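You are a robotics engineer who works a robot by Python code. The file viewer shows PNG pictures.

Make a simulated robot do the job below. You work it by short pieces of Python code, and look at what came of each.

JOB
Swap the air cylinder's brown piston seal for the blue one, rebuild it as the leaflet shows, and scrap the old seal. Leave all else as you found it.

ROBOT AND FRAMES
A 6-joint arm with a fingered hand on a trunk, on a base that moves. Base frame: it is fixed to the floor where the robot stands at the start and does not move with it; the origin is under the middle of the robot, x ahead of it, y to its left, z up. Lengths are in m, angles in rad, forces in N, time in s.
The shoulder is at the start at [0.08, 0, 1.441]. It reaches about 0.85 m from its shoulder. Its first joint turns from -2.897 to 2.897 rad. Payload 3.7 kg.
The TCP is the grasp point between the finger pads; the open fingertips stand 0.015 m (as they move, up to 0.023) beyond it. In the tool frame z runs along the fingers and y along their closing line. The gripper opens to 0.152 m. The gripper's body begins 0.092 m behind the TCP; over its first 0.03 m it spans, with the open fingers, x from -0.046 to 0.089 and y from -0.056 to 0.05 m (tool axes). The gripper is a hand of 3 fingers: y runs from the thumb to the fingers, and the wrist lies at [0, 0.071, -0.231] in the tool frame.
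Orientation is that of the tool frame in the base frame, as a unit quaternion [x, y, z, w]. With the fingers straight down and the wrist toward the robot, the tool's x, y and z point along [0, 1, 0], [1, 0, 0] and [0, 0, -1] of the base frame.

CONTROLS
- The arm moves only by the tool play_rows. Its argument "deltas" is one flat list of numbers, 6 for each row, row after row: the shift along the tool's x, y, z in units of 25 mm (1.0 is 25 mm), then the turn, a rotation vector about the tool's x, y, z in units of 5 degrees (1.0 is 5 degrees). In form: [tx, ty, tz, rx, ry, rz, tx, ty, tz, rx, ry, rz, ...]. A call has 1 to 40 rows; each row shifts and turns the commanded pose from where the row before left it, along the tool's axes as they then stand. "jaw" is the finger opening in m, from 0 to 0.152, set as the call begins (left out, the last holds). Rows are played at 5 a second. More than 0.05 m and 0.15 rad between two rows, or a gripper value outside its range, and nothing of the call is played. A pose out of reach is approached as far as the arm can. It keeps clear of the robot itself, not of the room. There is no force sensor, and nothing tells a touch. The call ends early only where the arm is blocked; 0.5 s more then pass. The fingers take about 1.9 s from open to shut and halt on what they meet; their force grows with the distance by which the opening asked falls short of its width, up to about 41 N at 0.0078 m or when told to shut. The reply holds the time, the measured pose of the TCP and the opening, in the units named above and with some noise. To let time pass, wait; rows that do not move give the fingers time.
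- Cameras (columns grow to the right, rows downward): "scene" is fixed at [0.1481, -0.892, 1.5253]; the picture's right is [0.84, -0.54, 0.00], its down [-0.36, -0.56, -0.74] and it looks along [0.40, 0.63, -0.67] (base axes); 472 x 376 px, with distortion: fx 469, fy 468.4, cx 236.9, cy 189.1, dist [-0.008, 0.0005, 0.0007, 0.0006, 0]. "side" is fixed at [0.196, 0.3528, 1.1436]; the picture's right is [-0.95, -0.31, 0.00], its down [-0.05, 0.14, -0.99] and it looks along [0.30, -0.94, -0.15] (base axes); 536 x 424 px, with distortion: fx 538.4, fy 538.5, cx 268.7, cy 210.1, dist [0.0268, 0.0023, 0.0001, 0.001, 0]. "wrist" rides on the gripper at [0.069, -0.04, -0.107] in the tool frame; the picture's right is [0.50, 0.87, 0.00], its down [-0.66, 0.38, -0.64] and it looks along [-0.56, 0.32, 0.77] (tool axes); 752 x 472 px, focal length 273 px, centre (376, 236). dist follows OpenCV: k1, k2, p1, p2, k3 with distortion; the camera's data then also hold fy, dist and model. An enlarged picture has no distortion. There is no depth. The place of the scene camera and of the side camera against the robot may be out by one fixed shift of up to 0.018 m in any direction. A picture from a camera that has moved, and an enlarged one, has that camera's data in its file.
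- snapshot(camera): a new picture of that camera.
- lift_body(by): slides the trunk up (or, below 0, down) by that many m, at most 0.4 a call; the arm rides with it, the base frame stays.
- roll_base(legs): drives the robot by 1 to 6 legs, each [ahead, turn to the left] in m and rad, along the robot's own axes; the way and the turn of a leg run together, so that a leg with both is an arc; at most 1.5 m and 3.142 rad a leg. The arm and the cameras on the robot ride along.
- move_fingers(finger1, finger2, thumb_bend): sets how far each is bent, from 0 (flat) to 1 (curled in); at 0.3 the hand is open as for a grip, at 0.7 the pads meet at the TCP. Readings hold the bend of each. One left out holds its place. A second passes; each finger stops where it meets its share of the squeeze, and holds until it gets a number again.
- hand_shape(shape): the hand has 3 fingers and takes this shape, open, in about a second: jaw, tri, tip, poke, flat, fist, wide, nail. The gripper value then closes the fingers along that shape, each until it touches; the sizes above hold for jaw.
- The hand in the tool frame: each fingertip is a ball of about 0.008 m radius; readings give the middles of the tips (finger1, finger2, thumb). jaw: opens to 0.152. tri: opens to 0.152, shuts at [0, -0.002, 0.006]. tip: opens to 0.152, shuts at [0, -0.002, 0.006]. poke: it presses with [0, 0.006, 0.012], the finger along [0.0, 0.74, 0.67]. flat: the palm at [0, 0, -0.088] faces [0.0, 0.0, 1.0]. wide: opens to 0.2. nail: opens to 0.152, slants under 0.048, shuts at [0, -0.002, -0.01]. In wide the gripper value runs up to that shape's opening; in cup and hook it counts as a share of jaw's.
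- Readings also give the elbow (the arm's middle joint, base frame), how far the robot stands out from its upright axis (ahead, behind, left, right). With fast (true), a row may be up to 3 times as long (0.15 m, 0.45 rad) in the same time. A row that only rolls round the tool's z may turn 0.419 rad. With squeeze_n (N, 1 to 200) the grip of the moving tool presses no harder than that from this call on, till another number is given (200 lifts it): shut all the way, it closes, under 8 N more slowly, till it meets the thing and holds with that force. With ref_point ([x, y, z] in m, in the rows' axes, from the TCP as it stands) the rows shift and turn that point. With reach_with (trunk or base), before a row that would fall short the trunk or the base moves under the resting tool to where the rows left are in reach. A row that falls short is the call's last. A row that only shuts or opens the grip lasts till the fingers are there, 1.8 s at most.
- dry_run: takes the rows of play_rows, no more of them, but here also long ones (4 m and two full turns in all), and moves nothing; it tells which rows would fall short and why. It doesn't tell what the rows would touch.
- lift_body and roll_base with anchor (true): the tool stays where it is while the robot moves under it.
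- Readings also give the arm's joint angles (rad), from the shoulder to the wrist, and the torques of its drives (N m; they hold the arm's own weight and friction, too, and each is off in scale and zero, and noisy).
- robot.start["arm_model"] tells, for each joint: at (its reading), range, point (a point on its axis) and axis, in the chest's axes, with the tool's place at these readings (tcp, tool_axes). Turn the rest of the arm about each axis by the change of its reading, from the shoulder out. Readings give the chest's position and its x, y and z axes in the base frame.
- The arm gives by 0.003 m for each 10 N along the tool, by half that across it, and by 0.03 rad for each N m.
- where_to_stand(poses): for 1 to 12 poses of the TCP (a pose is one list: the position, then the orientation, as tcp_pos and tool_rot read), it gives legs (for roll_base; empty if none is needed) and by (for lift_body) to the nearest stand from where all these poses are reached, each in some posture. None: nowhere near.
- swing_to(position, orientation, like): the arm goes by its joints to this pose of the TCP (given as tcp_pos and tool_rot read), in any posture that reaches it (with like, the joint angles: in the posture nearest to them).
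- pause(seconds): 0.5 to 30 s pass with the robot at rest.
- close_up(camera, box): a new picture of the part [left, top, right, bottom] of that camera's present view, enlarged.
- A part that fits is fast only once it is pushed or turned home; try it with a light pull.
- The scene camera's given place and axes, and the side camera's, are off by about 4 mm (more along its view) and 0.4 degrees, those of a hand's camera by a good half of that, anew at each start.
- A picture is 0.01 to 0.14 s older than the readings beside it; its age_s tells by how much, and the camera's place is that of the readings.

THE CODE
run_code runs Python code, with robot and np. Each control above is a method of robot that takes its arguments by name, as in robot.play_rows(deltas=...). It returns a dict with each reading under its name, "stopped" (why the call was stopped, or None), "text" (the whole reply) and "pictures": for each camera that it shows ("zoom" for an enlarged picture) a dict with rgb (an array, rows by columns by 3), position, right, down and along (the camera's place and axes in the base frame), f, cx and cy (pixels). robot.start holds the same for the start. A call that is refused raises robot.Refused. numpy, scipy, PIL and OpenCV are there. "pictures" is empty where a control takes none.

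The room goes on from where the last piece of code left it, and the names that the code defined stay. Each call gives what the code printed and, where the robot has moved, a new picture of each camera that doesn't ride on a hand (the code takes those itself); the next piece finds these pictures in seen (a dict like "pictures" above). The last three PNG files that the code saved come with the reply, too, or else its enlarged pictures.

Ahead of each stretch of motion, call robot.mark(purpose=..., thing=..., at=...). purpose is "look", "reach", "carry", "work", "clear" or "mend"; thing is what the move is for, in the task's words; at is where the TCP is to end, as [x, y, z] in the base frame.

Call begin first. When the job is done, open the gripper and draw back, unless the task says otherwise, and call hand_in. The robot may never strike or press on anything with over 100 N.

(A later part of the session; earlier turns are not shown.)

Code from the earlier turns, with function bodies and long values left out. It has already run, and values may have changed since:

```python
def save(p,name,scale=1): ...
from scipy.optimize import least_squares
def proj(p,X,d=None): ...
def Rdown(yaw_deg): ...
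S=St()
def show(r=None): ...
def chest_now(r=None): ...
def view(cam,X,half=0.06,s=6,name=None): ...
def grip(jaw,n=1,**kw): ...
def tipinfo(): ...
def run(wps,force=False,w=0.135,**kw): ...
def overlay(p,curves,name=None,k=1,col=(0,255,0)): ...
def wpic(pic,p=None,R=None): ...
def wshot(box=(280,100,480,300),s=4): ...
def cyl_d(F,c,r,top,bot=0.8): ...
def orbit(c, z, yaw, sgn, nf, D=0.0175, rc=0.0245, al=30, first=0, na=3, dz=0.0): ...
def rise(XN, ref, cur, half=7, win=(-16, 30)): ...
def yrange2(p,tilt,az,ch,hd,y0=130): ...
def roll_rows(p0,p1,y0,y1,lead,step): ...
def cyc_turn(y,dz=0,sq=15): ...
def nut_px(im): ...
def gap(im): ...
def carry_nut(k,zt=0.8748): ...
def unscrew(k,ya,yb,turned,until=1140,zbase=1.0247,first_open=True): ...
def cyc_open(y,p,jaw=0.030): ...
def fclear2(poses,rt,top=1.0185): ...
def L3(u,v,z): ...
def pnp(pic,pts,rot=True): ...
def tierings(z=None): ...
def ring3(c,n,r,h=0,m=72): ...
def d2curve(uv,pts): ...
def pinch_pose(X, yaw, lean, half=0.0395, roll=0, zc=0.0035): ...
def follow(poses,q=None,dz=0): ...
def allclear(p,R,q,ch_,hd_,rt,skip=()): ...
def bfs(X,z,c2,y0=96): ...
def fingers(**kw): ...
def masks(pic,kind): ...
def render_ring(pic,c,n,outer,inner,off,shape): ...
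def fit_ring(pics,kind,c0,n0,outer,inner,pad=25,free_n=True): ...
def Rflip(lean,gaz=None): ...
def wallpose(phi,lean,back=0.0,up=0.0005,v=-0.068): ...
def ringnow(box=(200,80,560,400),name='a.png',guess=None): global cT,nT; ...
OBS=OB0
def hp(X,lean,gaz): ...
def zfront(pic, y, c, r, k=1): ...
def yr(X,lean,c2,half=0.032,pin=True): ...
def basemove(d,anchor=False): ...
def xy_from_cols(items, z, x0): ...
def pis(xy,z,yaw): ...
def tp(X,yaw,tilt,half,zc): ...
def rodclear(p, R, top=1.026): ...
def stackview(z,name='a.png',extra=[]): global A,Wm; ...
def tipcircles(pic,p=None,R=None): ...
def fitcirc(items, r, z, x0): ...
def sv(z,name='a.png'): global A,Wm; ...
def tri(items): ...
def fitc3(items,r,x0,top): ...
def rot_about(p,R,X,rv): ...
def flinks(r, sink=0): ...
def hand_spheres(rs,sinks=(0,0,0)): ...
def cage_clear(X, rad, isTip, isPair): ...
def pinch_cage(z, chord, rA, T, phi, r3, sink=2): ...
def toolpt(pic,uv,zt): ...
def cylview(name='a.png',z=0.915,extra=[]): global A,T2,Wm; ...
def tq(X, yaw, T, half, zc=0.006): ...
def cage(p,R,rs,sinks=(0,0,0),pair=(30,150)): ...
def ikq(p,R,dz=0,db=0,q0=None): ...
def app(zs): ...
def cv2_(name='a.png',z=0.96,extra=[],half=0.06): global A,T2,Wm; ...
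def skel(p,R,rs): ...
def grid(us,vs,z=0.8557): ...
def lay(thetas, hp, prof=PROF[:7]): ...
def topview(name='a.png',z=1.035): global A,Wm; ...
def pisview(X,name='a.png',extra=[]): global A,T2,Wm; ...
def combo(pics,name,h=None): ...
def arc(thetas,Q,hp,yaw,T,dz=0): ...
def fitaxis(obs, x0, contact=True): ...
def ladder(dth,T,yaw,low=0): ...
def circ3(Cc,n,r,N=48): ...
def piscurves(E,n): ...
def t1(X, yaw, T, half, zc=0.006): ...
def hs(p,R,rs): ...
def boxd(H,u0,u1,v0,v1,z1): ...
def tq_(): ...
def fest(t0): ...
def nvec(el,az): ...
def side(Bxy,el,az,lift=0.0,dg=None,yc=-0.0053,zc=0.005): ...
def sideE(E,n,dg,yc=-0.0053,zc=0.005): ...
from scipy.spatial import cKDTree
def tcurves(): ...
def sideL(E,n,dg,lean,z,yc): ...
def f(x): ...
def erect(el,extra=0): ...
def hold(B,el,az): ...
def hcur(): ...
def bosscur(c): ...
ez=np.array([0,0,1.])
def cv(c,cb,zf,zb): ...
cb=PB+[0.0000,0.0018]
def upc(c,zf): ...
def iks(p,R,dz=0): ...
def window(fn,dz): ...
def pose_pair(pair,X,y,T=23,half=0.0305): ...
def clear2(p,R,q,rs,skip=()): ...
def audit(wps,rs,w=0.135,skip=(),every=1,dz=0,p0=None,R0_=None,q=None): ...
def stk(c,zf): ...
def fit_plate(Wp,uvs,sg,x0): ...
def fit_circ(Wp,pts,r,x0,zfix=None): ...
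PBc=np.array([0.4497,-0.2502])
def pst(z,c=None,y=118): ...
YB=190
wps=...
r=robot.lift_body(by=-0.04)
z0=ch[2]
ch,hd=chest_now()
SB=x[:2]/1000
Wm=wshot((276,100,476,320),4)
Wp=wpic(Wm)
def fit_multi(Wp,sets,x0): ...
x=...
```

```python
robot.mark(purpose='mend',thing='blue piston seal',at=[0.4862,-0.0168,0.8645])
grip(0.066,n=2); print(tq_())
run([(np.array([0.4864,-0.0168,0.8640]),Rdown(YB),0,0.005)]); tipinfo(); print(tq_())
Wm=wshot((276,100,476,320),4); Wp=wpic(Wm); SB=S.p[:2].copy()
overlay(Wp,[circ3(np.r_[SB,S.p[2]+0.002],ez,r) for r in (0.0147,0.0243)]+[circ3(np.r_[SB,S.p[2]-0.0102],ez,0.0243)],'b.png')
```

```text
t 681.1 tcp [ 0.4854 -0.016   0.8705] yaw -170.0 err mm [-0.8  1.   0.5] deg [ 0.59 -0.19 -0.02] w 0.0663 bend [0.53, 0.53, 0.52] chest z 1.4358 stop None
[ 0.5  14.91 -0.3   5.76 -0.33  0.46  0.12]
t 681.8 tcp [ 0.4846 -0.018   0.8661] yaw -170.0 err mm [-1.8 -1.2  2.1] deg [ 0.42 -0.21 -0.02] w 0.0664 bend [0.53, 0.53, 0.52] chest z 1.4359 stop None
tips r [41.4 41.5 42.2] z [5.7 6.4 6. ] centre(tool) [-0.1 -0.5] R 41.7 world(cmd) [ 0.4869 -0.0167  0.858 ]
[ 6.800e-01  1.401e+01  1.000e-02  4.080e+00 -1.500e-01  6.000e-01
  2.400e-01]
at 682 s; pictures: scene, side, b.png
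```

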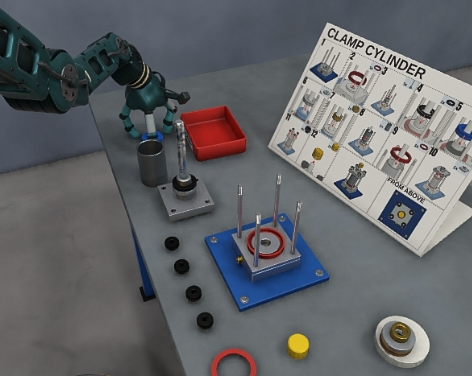

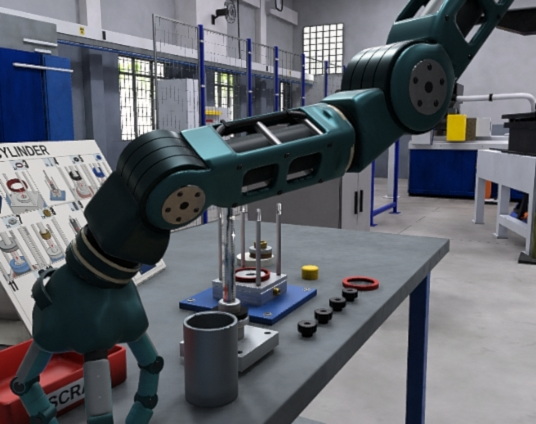

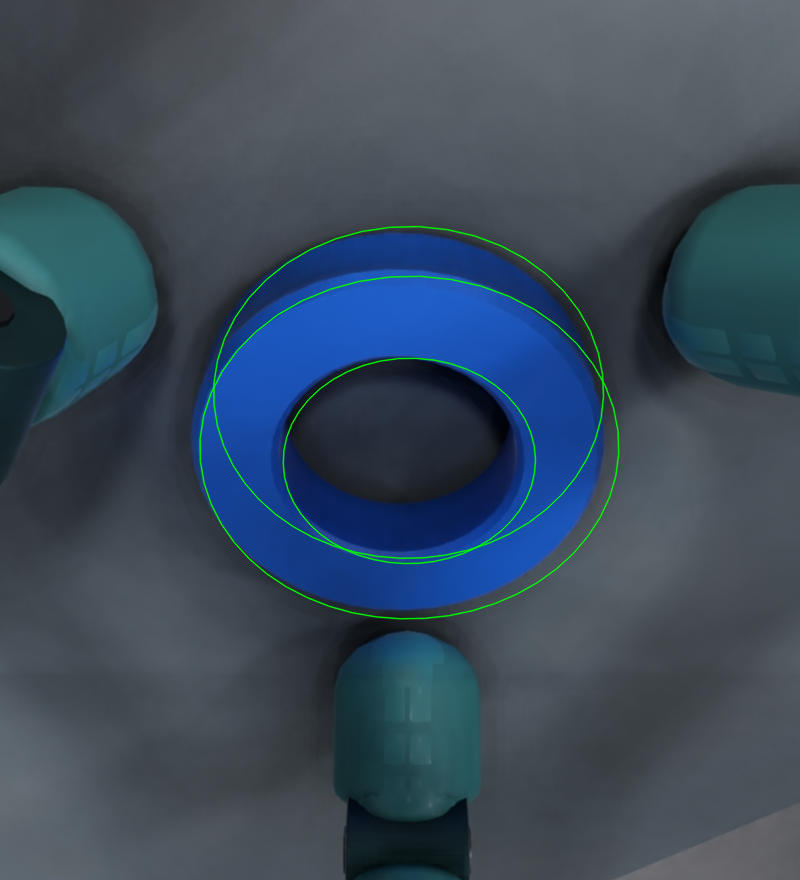

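```python
grip(0.040,n=2,squeeze_n=12); tipinfo()
robot.mark(purpose='carry',thing='blue piston seal',at=[PBc[0],PBc[1],0.968])
if S.r['gripper_width']>0.043:
    run([(S.p+[0,0,0.025],S.R,0,0.008)]); tipinfo()
Wm=wshot((276,100,476,320),4); Wp=wpic(Wm)
overlay(Wp,[circ3(S.p+[0,0,0.001],ez,r) for r in (0.0147,0.0243)]+[circ3(S.p+[0,0,-0.0112],ez,0.0243)],'b.png')
save(view('side',S.p,0.06,5),'a.png')
```

```text
t 683.0 tcp [ 0.4861 -0.0166  0.8648] yaw -170.0 err mm [-0.3  0.2  0.8] deg [ 0.41 -0.05 -0.02] w 0.0476 bend [0.58, 0.59, 0.58] chest z 1.4364 stop None
tips r [32.3 29.8 30.8] z [4.1 5.5 5. ] centre(tool) [1.4 0.2] R 31.0 world(cmd) [ 0.4865 -0.0182  0.8591]
t 684.2 tcp [ 0.4856 -0.0168  0.888 ] yaw -170.0 err mm [-0.8  0.  -1. ] deg [ 0.59 -0.19 -0.02] w 0.0476 bend [0.58, 0.59, 0.58] chest z 1.4365 stop None
tips r [31.3 29.8 30.8] z [4.9 5.5 5. ] centre(tool) [ 0.9 -0.2] R 30.6 world(cmd) [ 0.4867 -0.0176  0.8839]
at 684 s; pictures: scene, side, b.png, a.png
```

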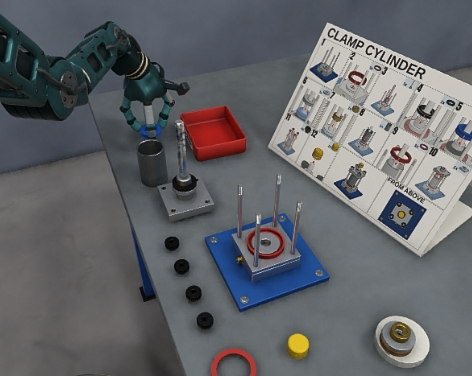

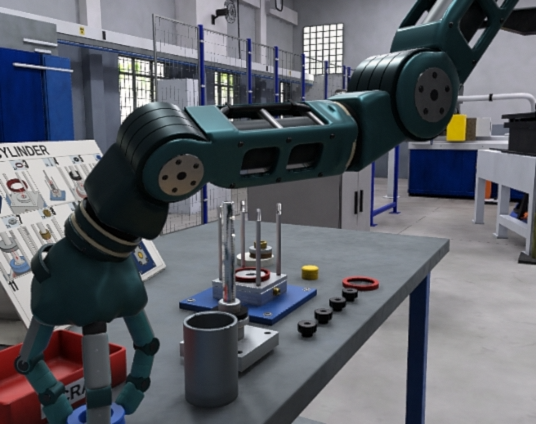

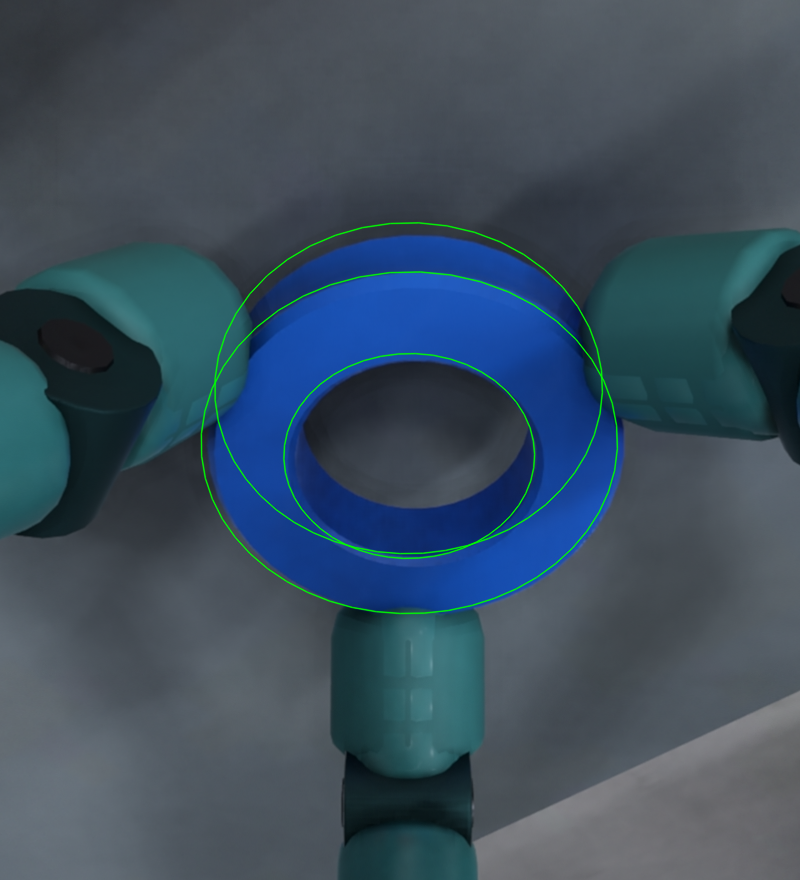

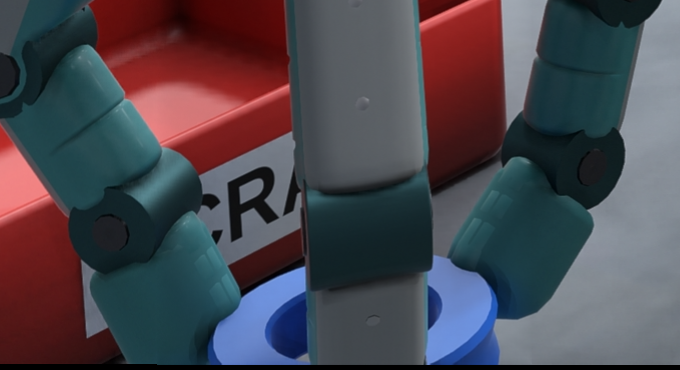

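```python
ch,hd=chest_now(); YT=168
wps=[(np.array([0.48,-0.05,0.99]),Rdown(186),0.05,0.03),(np.array([0.456,-0.20,1.088]),Rdown(172),0.03,0.035),(np.r_[PBc,1.088],Rdown(YT),0.01,0.02),(np.r_[PBc,1.074],Rdown(YT),0,0.01)]
Q=audit(wps,(31,31,31))
run(wps); tipinfo()
Xc=np.r_[PBc,1.055]
a=view('side',Xc,0.05,6); b=view('scene',Xc,0.05,6)
def sealcur(c,ztop): return [circ3(np.r_[c,ztop],ez,r) for r in (0.0147,0.0243)]+[circ3(np.r_[c,ztop-0.0122],ez,0.0243)]
cur=sealcur(cb,1.075)+[circ3(np.r_[cb,1.054],ez,0.0065)]
combo([overlay(a,cur,k=1.5),overlay(b,cur,k=2)],'a.png')
Wm=wshot((276,60,476,320),4); Wp=wpic(Wm); overlay(Wp,sealcur(PBc,S.p[2]+0.001)+[circ3(np.r_[PBc,z],ez,r) for z,r in ((1.0535,0.0065),(0.9275,0.0137),(0.9152,0.0235))],'b.png')
```

```text
13 rows bin23 bin35 barr42 barr46 barr54 barr70 rod58 rod40 rod27 rod22 rod23 rod24 rod18
q range [-1.17  0.29  0.    1.03 -0.49 -1.92 -2.71] [-0.83  0.57  0.    2.2  -0.45 -1.07 -2.33] max step 0.16
t 687.4 tcp [ 0.4487 -0.2513  1.0742] yaw 168.0 err mm [-1.  -1.1  0.2] deg [ 0.14 -0.18 -0.02] w 0.0474 bend [0.58, 0.59, 0.58] chest z 1.4365 stop None
tips r [31.3 29.8 30.8] z [4.9 5.5 5. ] centre(tool) [ 0.9 -0.2] R 30.6 world(cmd) [ 0.4497 -0.2511  1.0689]
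at 687 s; pictures: scene, side, a.png, b.png
```

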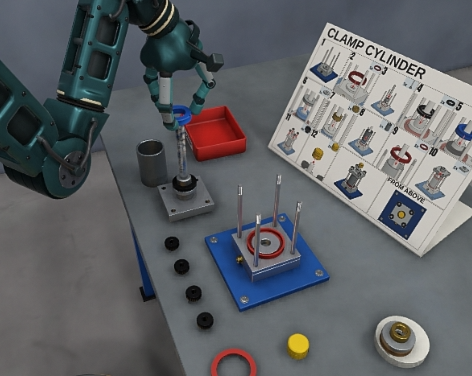

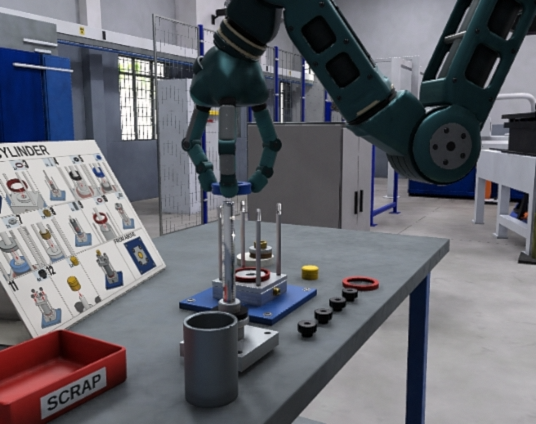

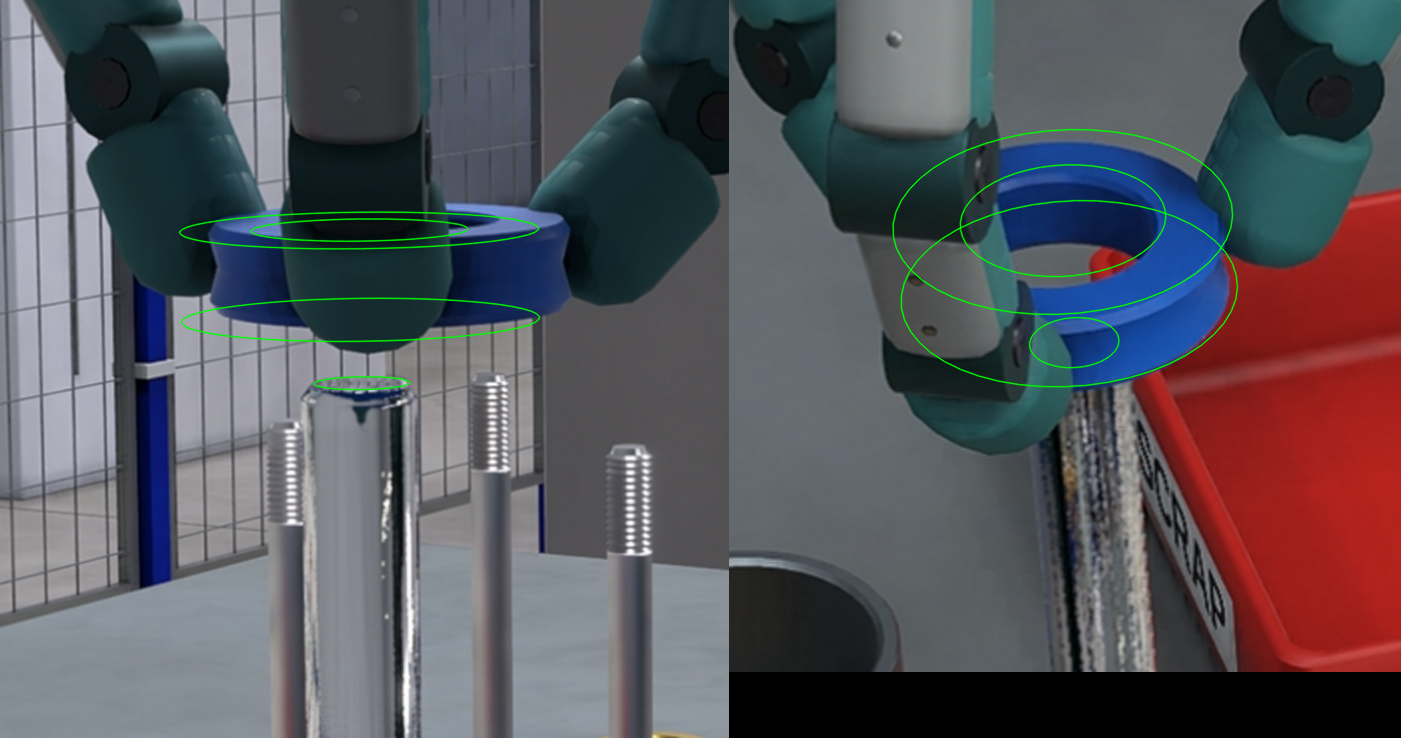

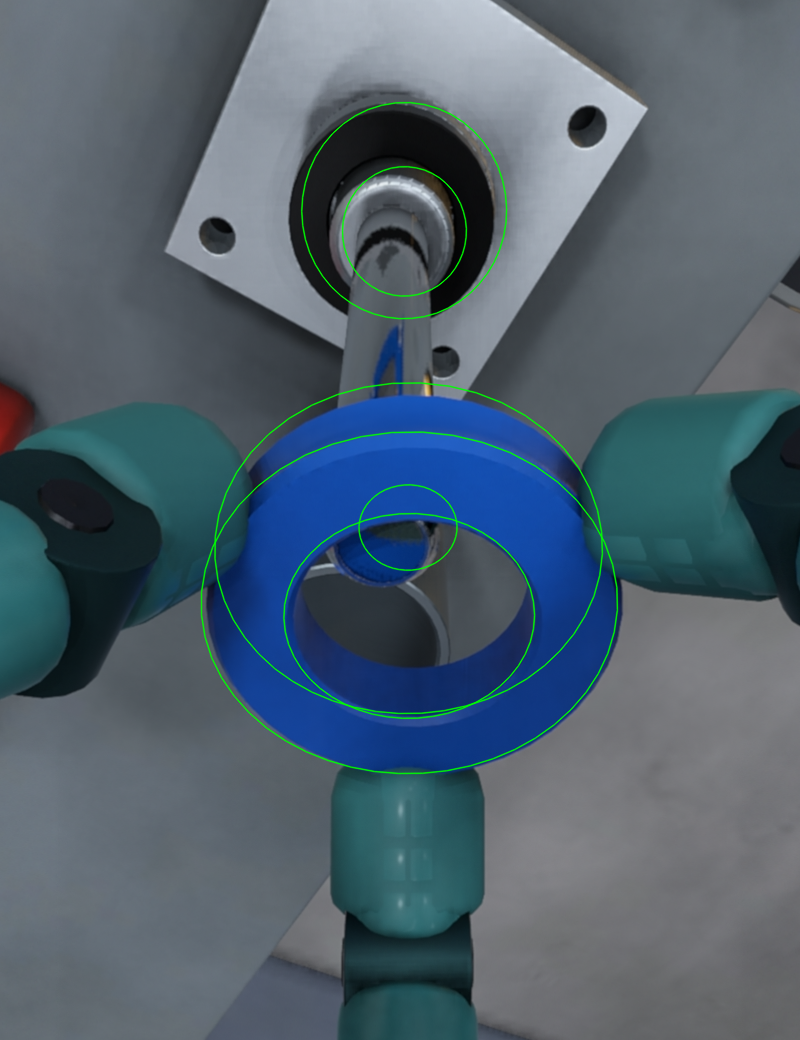

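```python
CT=PBc+[0.0031,0.0028]
run([(np.r_[CT,1.062],Rdown(YT),0.005,0.008),(np.r_[CT,0.972],Rdown(YT),0,0.02)]); tipinfo()
Xc=np.r_[PBc,0.98]
a=view('side',Xc,0.09,6); b=view('scene',np.r_[PBc,0.955],0.05,6)
cur=sealcur(cb,S.p[2]+0.0025)+[circ3(np.r_[cb,z],ez,r) for z,r in ((1.054,0.0065),(0.9275,0.0137))]
combo([overlay(a,cur,k=1),overlay(b,cur,k=2)],'a.png')
Wm=wshot((276,60,476,320),4); Wp=wpic(Wm); overlay(Wp,sealcur(CT,S.p[2]+0.001)+[circ3(np.r_[CT,z],ez,r) for z,r in ((0.926,0.0137),(0.9137,0.0235))],'b.png')
```

```text
t 689.2 tcp [ 0.4513 -0.2492  0.9707] yaw 168.0 err mm [-1.5 -1.8 -1.3] deg [ 0.06 -0.25 -0.02] w 0.0474 bend [0.59, 0.59, 0.58] chest z 1.4365 stop None
tips r [31.3 29.8 30.8] z [4.9 5.5 5. ] centre(tool) [ 0.9 -0.2] R 30.6 world(cmd) [ 0.4528 -0.2483  0.9669]
at 689 s; pictures: scene, side, a.png, b.png
```

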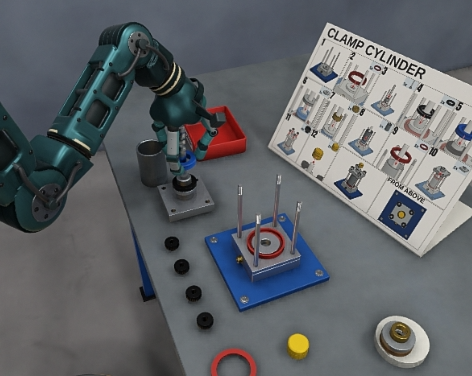

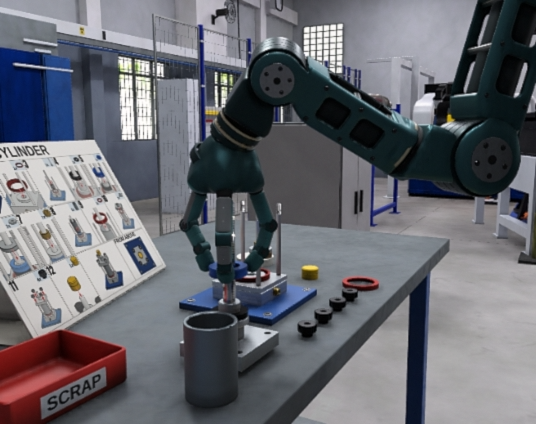

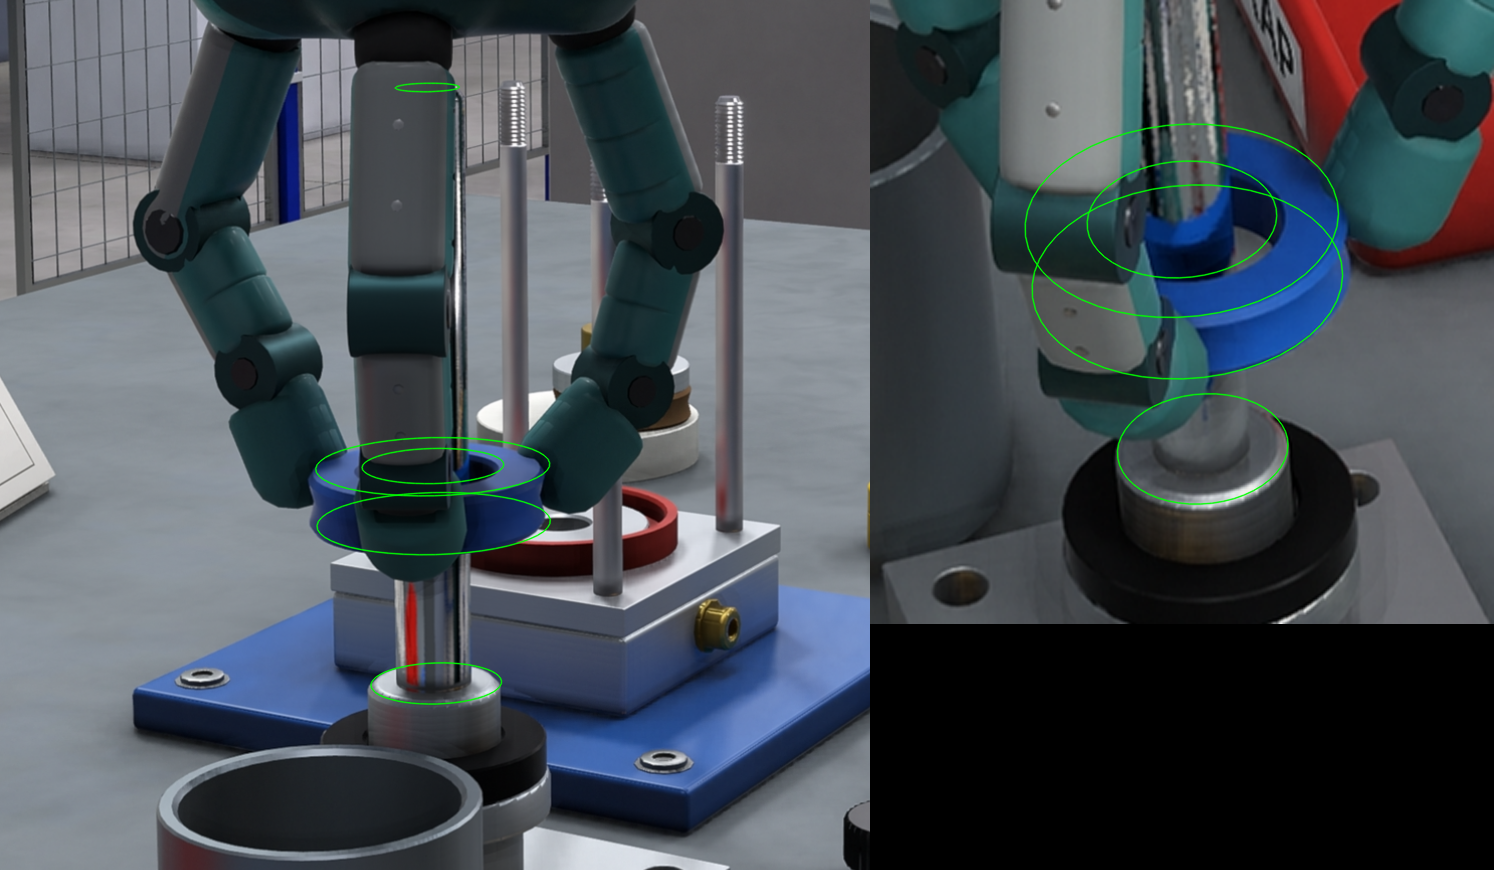

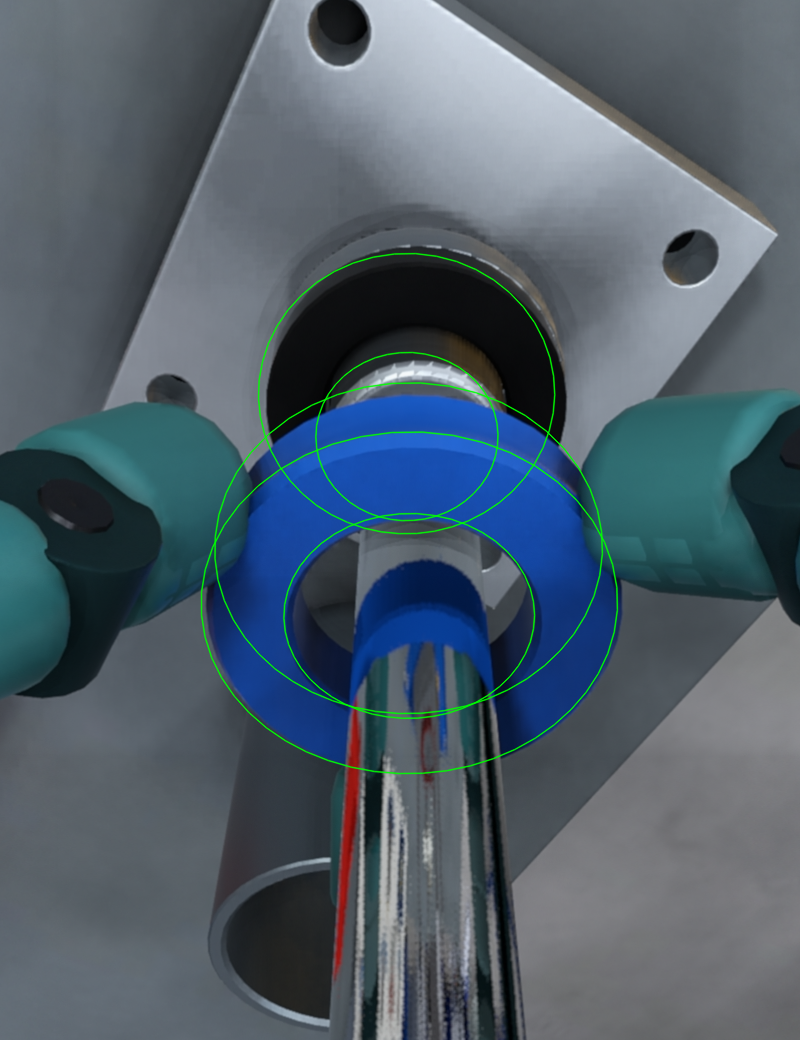

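```python
CT=CT+[-0.0008,0.0004]
run([(np.r_[CT,0.9668],Rdown(YT),0,0.004)])
grip(0.060,n=2); tipinfo()
a=view('side',np.r_[PBc,0.94],0.05,6); b=view('scene',np.r_[PBc,0.93],0.05,6)
cur=sealcur(cb,0.9279)
combo([overlay(a,cur,k=1.5),overlay(b,cur,k=2)],'a.png')
Wm=wshot((296,80,456,260),5); save(Wm,'b.png')
```

```text
t 689.9 tcp [ 0.4524 -0.2479  0.9657] yaw 168.0 err mm [ 0.4 -0.9 -1.1] deg [ 0.06 -0.25 -0.02] w 0.0474 bend [0.59, 0.59, 0.58] chest z 1.4365 stop None
t 691.3 tcp [ 0.4527 -0.2479  0.966 ] yaw 168.0 err mm [ 0.7 -0.9 -0.8] deg [ 0.13 -0.34 -0.02] w 0.061 bend [0.55, 0.55, 0.54] chest z 1.4365 stop None
tips r [38.2 37.6 38. ] z [6.1 5.8 6.1] centre(tool) [ 0.3 -0.1] R 37.9 world(cmd) [ 0.452  -0.2473  0.9608]
at 691 s; pictures: scene, side, a.png, b.png
```

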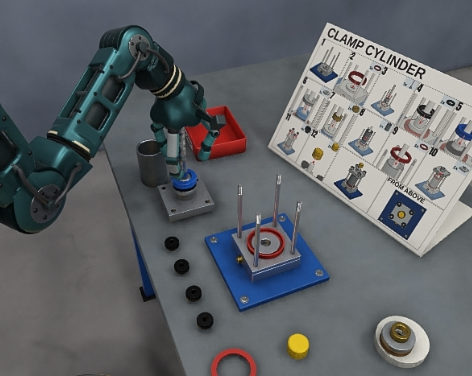

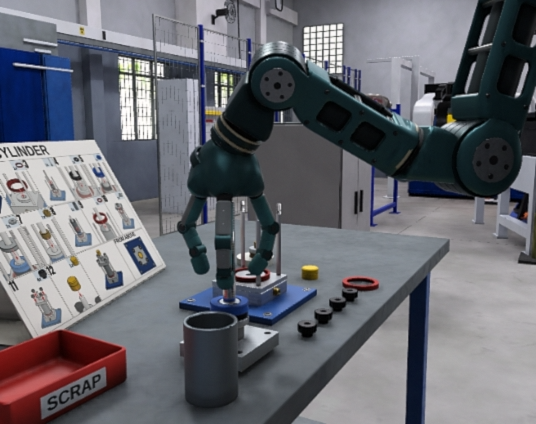

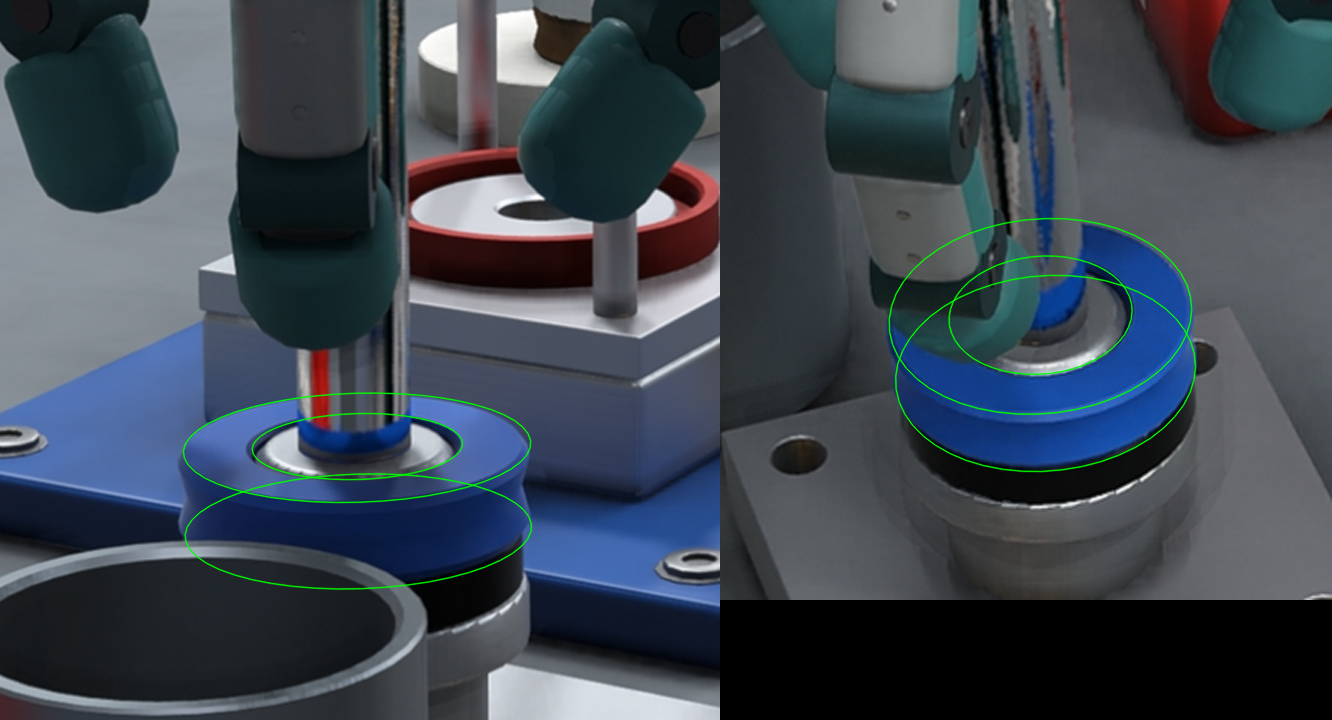

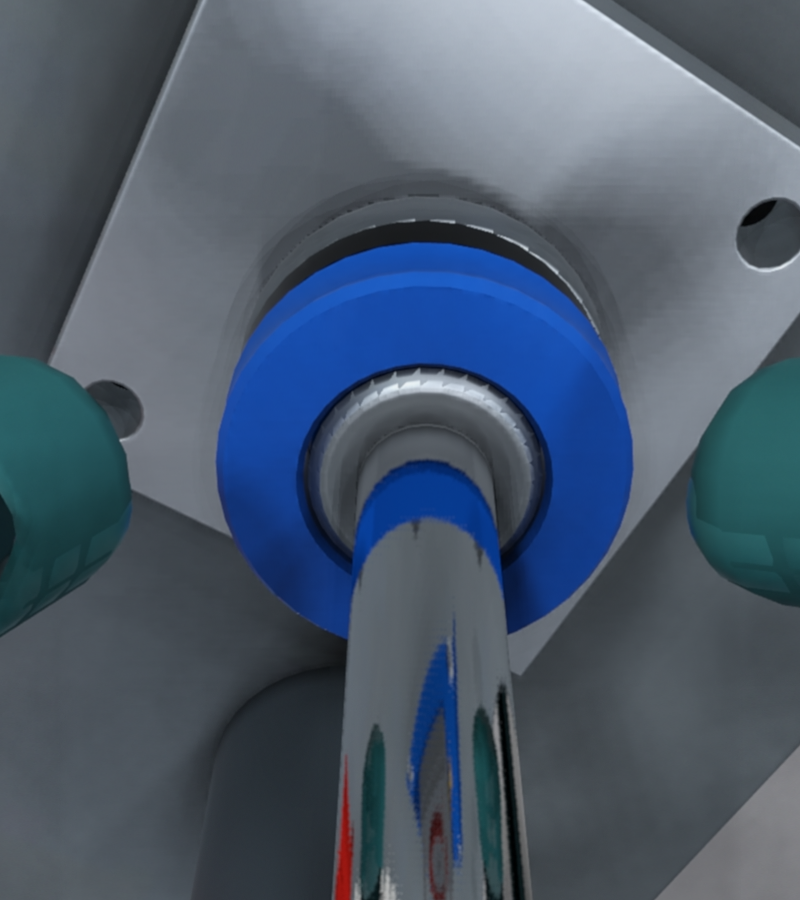

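```python
ZS=0.9275
def ppress(c,ztop,half=0.0195,y=YT,T=23): return tq(np.r_[c,ztop+0.008],y,T,half,0.0055)
pr,Rr=ppress(CT,ZS)
robot.mark(purpose='work',thing='blue piston seal',at=pr.tolist())
pm,Rm=ppress(CT,ZS+0.030,T=21)
wps=[(pm+nvec(0,YT+180)*0.004,Rm,0.006,0.008),(pr+[0,0,0.012],Rr,0,0.008)]
OBS['pis']=(CT,0.0245,0.928); OBS['rod']=(CT,0.008,1.0535)
Q=audit(wps,(38,38,38),w=0.1)
for T in (23,26,29): p,R=ppress(CT,ZS-0.003,T=T); print(T,{k:round(v*1000) for k,v in clear2(p,R,iks(p,R)[0],(22.5,22.5,38)).items() if v<0.03})
```

```text
7 rows rod4 rod7 rod8 rod11 rod10 rod5 rod1
q range [-0.8   0.16  0.    1.57 -0.39 -1.7  -2.63] [-0.66  0.36  0.    1.91 -0.15 -1.56 -2.55] max step 0.09
23 {'plate': 24, 'pis': -5, 'rod': -1}
26 {'plate': 22, 'pis': -5, 'rod': 3}
29 {'plate': 19, 'pis': -5, 'rod': 3}
at 691 s; pictures: none, as the robot has not moved
```

```python
pr,Rr=ppress(CT,ZS,0.020,T=27); pm,Rm=ppress(CT,ZS+0.030,0.020,T=24)
wps=[(pm+nvec(0,YT+180)*0.004,Rm,0.006,0.008),(pr+[0,0,0.009],Rr,0,0.008)]
run(wps,w=0.1,jaw=0.0305,squeeze_n=200) if False else None
Q=audit(wps,(24,24,24),w=0.1)
p,R=ppress(CT,ZS-0.003,0.020,T=27); H=hs(p,R,(23,23,23)); print('thumb to rings',round(1000*cyl_d(H[H[:,4]==270][:,:4],CT,0.0245,0.928),1))
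for rt in (30,34,38): H=hs(p,R,(23,23,rt)); print(rt,round(1000*cyl_d(H[H[:,4]==270][:,:4],CT,0.0245,0.928),1))
```

```text
7 rows rod4 rod5 rod5 rod4 rod5 pis3 pis-1
q range [-0.8   0.17  0.    1.48 -0.38 -1.72 -2.64] [-0.64  0.4   0.    1.9  -0.11 -1.57 -2.55] max step 0.11
thumb to rings -2.3
30 4.0
34 7.5
38 11.1
at 691 s; pictures: none, as the robot has not moved
```

```python
run(wps,w=0.1,squeeze_n=200)
fingers(finger1=0.62,finger2=0.62); tipinfo(); t0=tq_(); print(t0)
a=view('side',np.r_[PBc,0.94],0.05,6); b=view('scene',np.r_[PBc,0.93],0.05,6)
combo([overlay(a,[],k=1.5),overlay(b,[],k=2)],'a.png')
Wm=wshot((286,110,486,330),4); Wp=wpic(Wm); overlay(Wp,sealcur(CT,ZS)+[circ3(np.r_[CT,z],ez,0.0078) for z in (ZS,ZS+0.04)],'b.png')
```

```text
t 693.2 tcp [ 0.4638 -0.2514  0.9435] yaw 168.2 err mm [-0.7 -1.7 -0.7] deg [ 0.06 -0.12  0.13] w 0.0611 bend [0.55, 0.55, 0.54] chest z 1.4356 stop None
t 694.1 tcp [ 0.4634 -0.2515  0.943 ] yaw 168.2 err mm [-1.1 -1.8 -1.2] deg [ 0.13 -0.21  0.11] w 0.0392 bend [0.62, 0.62, 0.54] chest z 1.4356 stop None
tips mm [[20.6, 12.4, 6.3], [-20.9, 11.7, 5.9], [0.0, -38.0, 6.1]] chord 53.9
tips r [24. 24. 38.] z [6.3 5.9 6.1] centre(tool) [ 0.2 -8.7] R 29.3 world(cmd) [ 0.4693 -0.2509  0.9348]
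[ 0.53 12.18 -0.31  5.   -0.02  0.16  0.15]
at 694 s; pictures: scene, side, a.png, b.png
```

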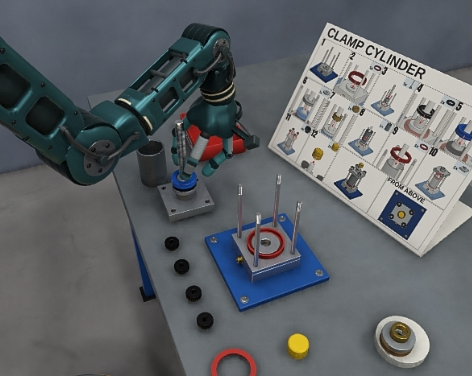

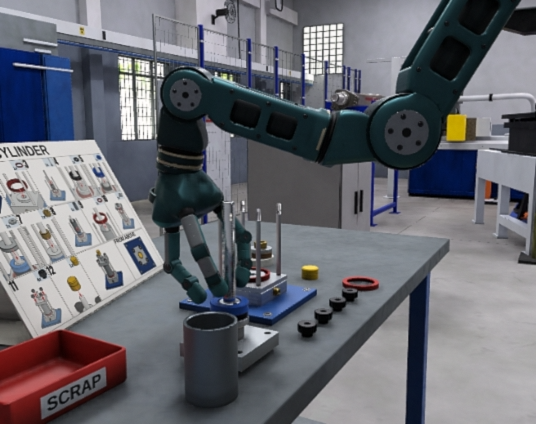

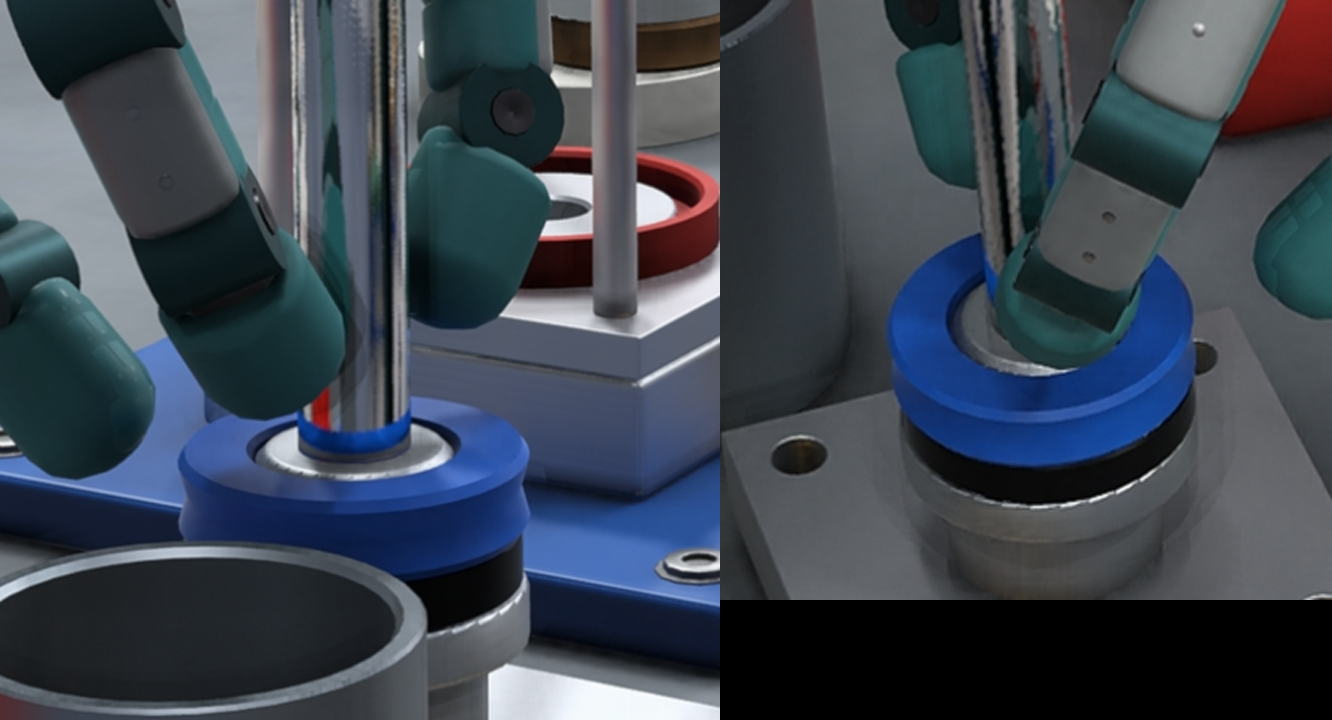

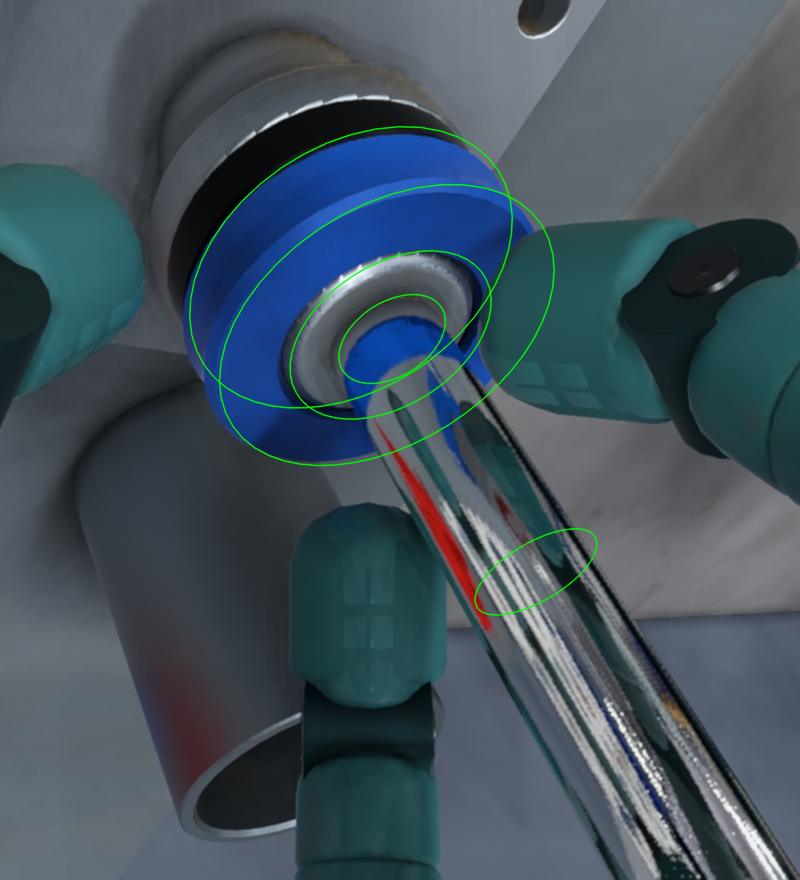

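```python
p0=S.p+[0.0013,0,0]
run([(p0+[0,0,-0.009],S.R,0.002,0.006),(p0+[0,0,-0.018],S.R,0,0.003)]); tipinfo(); print(tq_(),'force on the part',fest(t0).round(1))
a=view('side',np.r_[PBc,0.94],0.05,6); b=view('scene',np.r_[PBc,0.93],0.05,6)
combo([overlay(a,[],k=1.5),overlay(b,[],k=2)],'a.png')
```

```text
t 695.6 tcp [ 0.4653 -0.2514  0.9337] yaw 168.2 err mm [-0.5 -1.7  7.5] deg [ 0.22 -0.14  0.09] w 0.0389 bend [0.62, 0.62, 0.54] chest z 1.436 stop None
tips r [23.1 23.4 38. ] z [5.8 6.8 6.1] centre(tool) [-0.1 -9. ] R 29.0 world(cmd) [ 0.4709 -0.2507  0.9165]
[-0.13  4.79 -0.07  0.3  -0.36  1.21  0.25] force on the part [  3.7   3.2 -24.9]
at 696 s; pictures: scene, side, a.png
```

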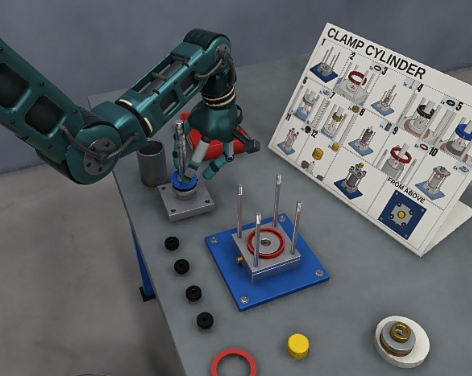

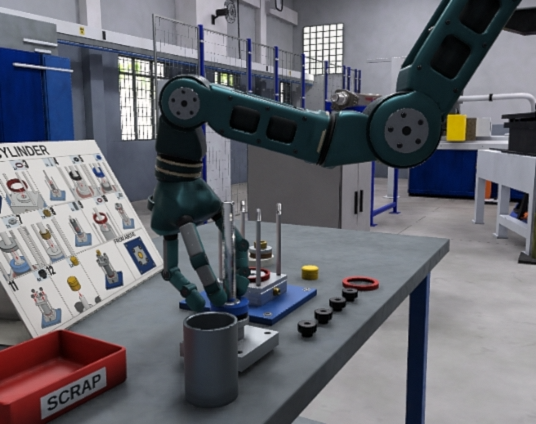

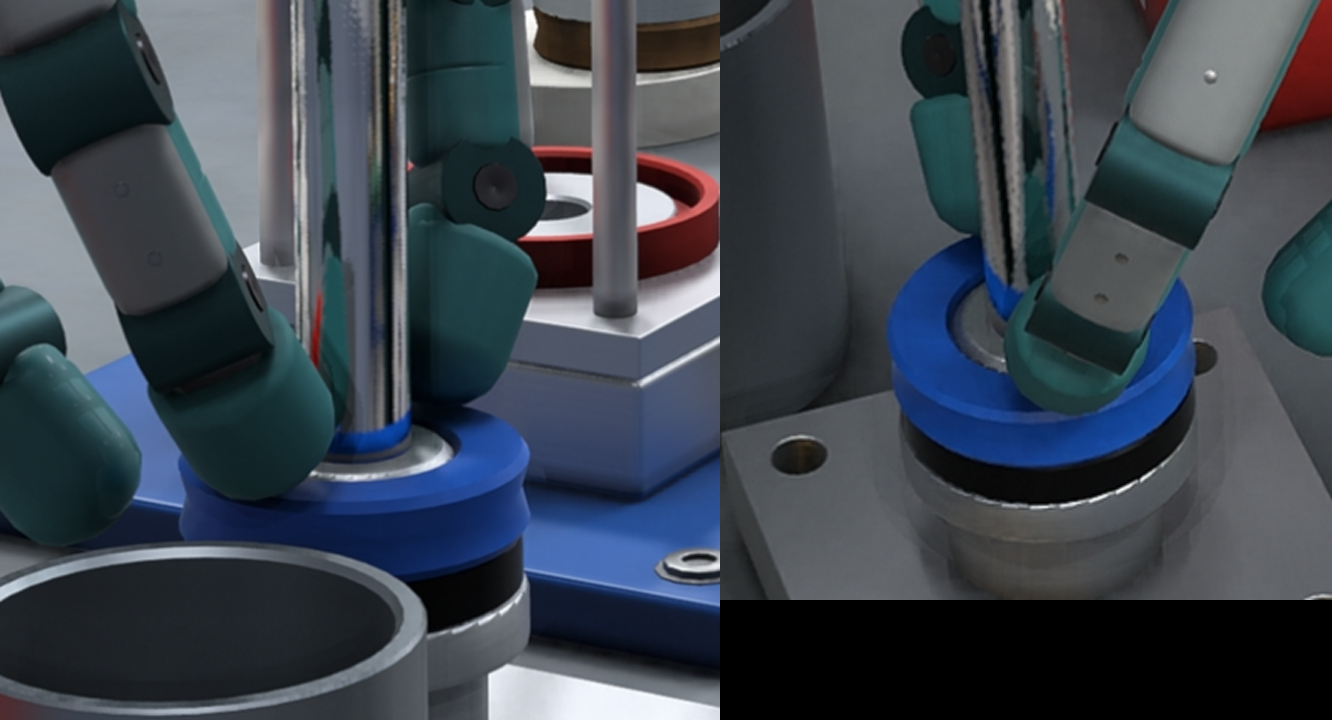

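```python
CP=CT+[0.0013,0]; ZS=0.9272
run([(p0+[0,0,-0.006],S.R,0,0.005)])
pq,Rq=tq(np.r_[CP,ZS-0.0062],YT,27,0.030,0.006)
run([(pq+[0,0,0.019],Rq,0.002,0.003),(pq,Rq,0,0.007)],jaw=0.07,squeeze_n=30); tipinfo()
fingers(finger1=0.61,finger2=0.61); tipinfo(); t0=tq_()
run([(S.p+[0,0,0.005],S.R,0,0.003)]); tipinfo(); print(fest(t0).round(1))
a=view('side',np.r_[PBc,0.93],0.05,6); b=view('scene',np.r_[PBc,0.92],0.05,6)
combo([overlay(a,sealcur(cb,0.9279),k=1.5),overlay(b,sealcur(cb,0.9279),k=2)],'a.png')
Wm=wshot((286,110,486,330),4); save(Wm,'b.png')
```

```text
t 696.7 tcp [ 0.4667 -0.2512  0.9371] yaw 168.2 err mm [ 0.9 -1.5 -1.1] deg [ 0.13 -0.21  0.11] w 0.0393 bend [0.62, 0.62, 0.54] chest z 1.4358 stop None
t 698.1 tcp [ 0.4704 -0.2516  0.918 ] yaw 168.2 err mm [-0.7 -0.8 -0.5] deg [ 0.06 -0.12  0.13] w 0.0705 bend [0.52, 0.52, 0.51] chest z 1.4359 stop None
tips r [42.7 42.8 43.4] z [6.2 5.8 6.4] centre(tool) [-0.1 -0.4] R 43.0 world(cmd) [ 0.4687 -0.2502  0.9128]
t 699.1 tcp [ 0.4696 -0.2522  0.9192] yaw 168.2 err mm [-1.5 -1.4  0.7] deg [ 0.06 -0.12  0.13] w 0.0529 bend [0.55, 0.56, 0.51] chest z 1.4366 stop None
tips mm [[31.4, 18.0, 8.7], [-29.9, 16.0, 9.0], [0.3, -43.4, 6.4]] chord 66.7
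tips r [36.2 33.9 43.4] z [8.7 9.  6.4] centre(tool) [ 1.5 -5.4] R 38.0 world(cmd) [ 0.4719 -0.2525  0.9089]
t 700.0 tcp [ 0.4711 -0.2511  0.9214] yaw 168.2 err mm [ 0.  -0.3 -2.1] deg [ 0.13 -0.21  0.11] w 0.0532 bend [0.55, 0.56, 0.51] chest z 1.4365 stop None
tips r [36.2 33.9 43.4] z [8.7 9.  6.4] centre(tool) [ 1.5 -5.4] R 38.0 world(cmd) [ 0.4719 -0.2525  0.9139]
[-9.7 -3.3 17.6]
at 700 s; pictures: scene, side, a.png, b.png
```

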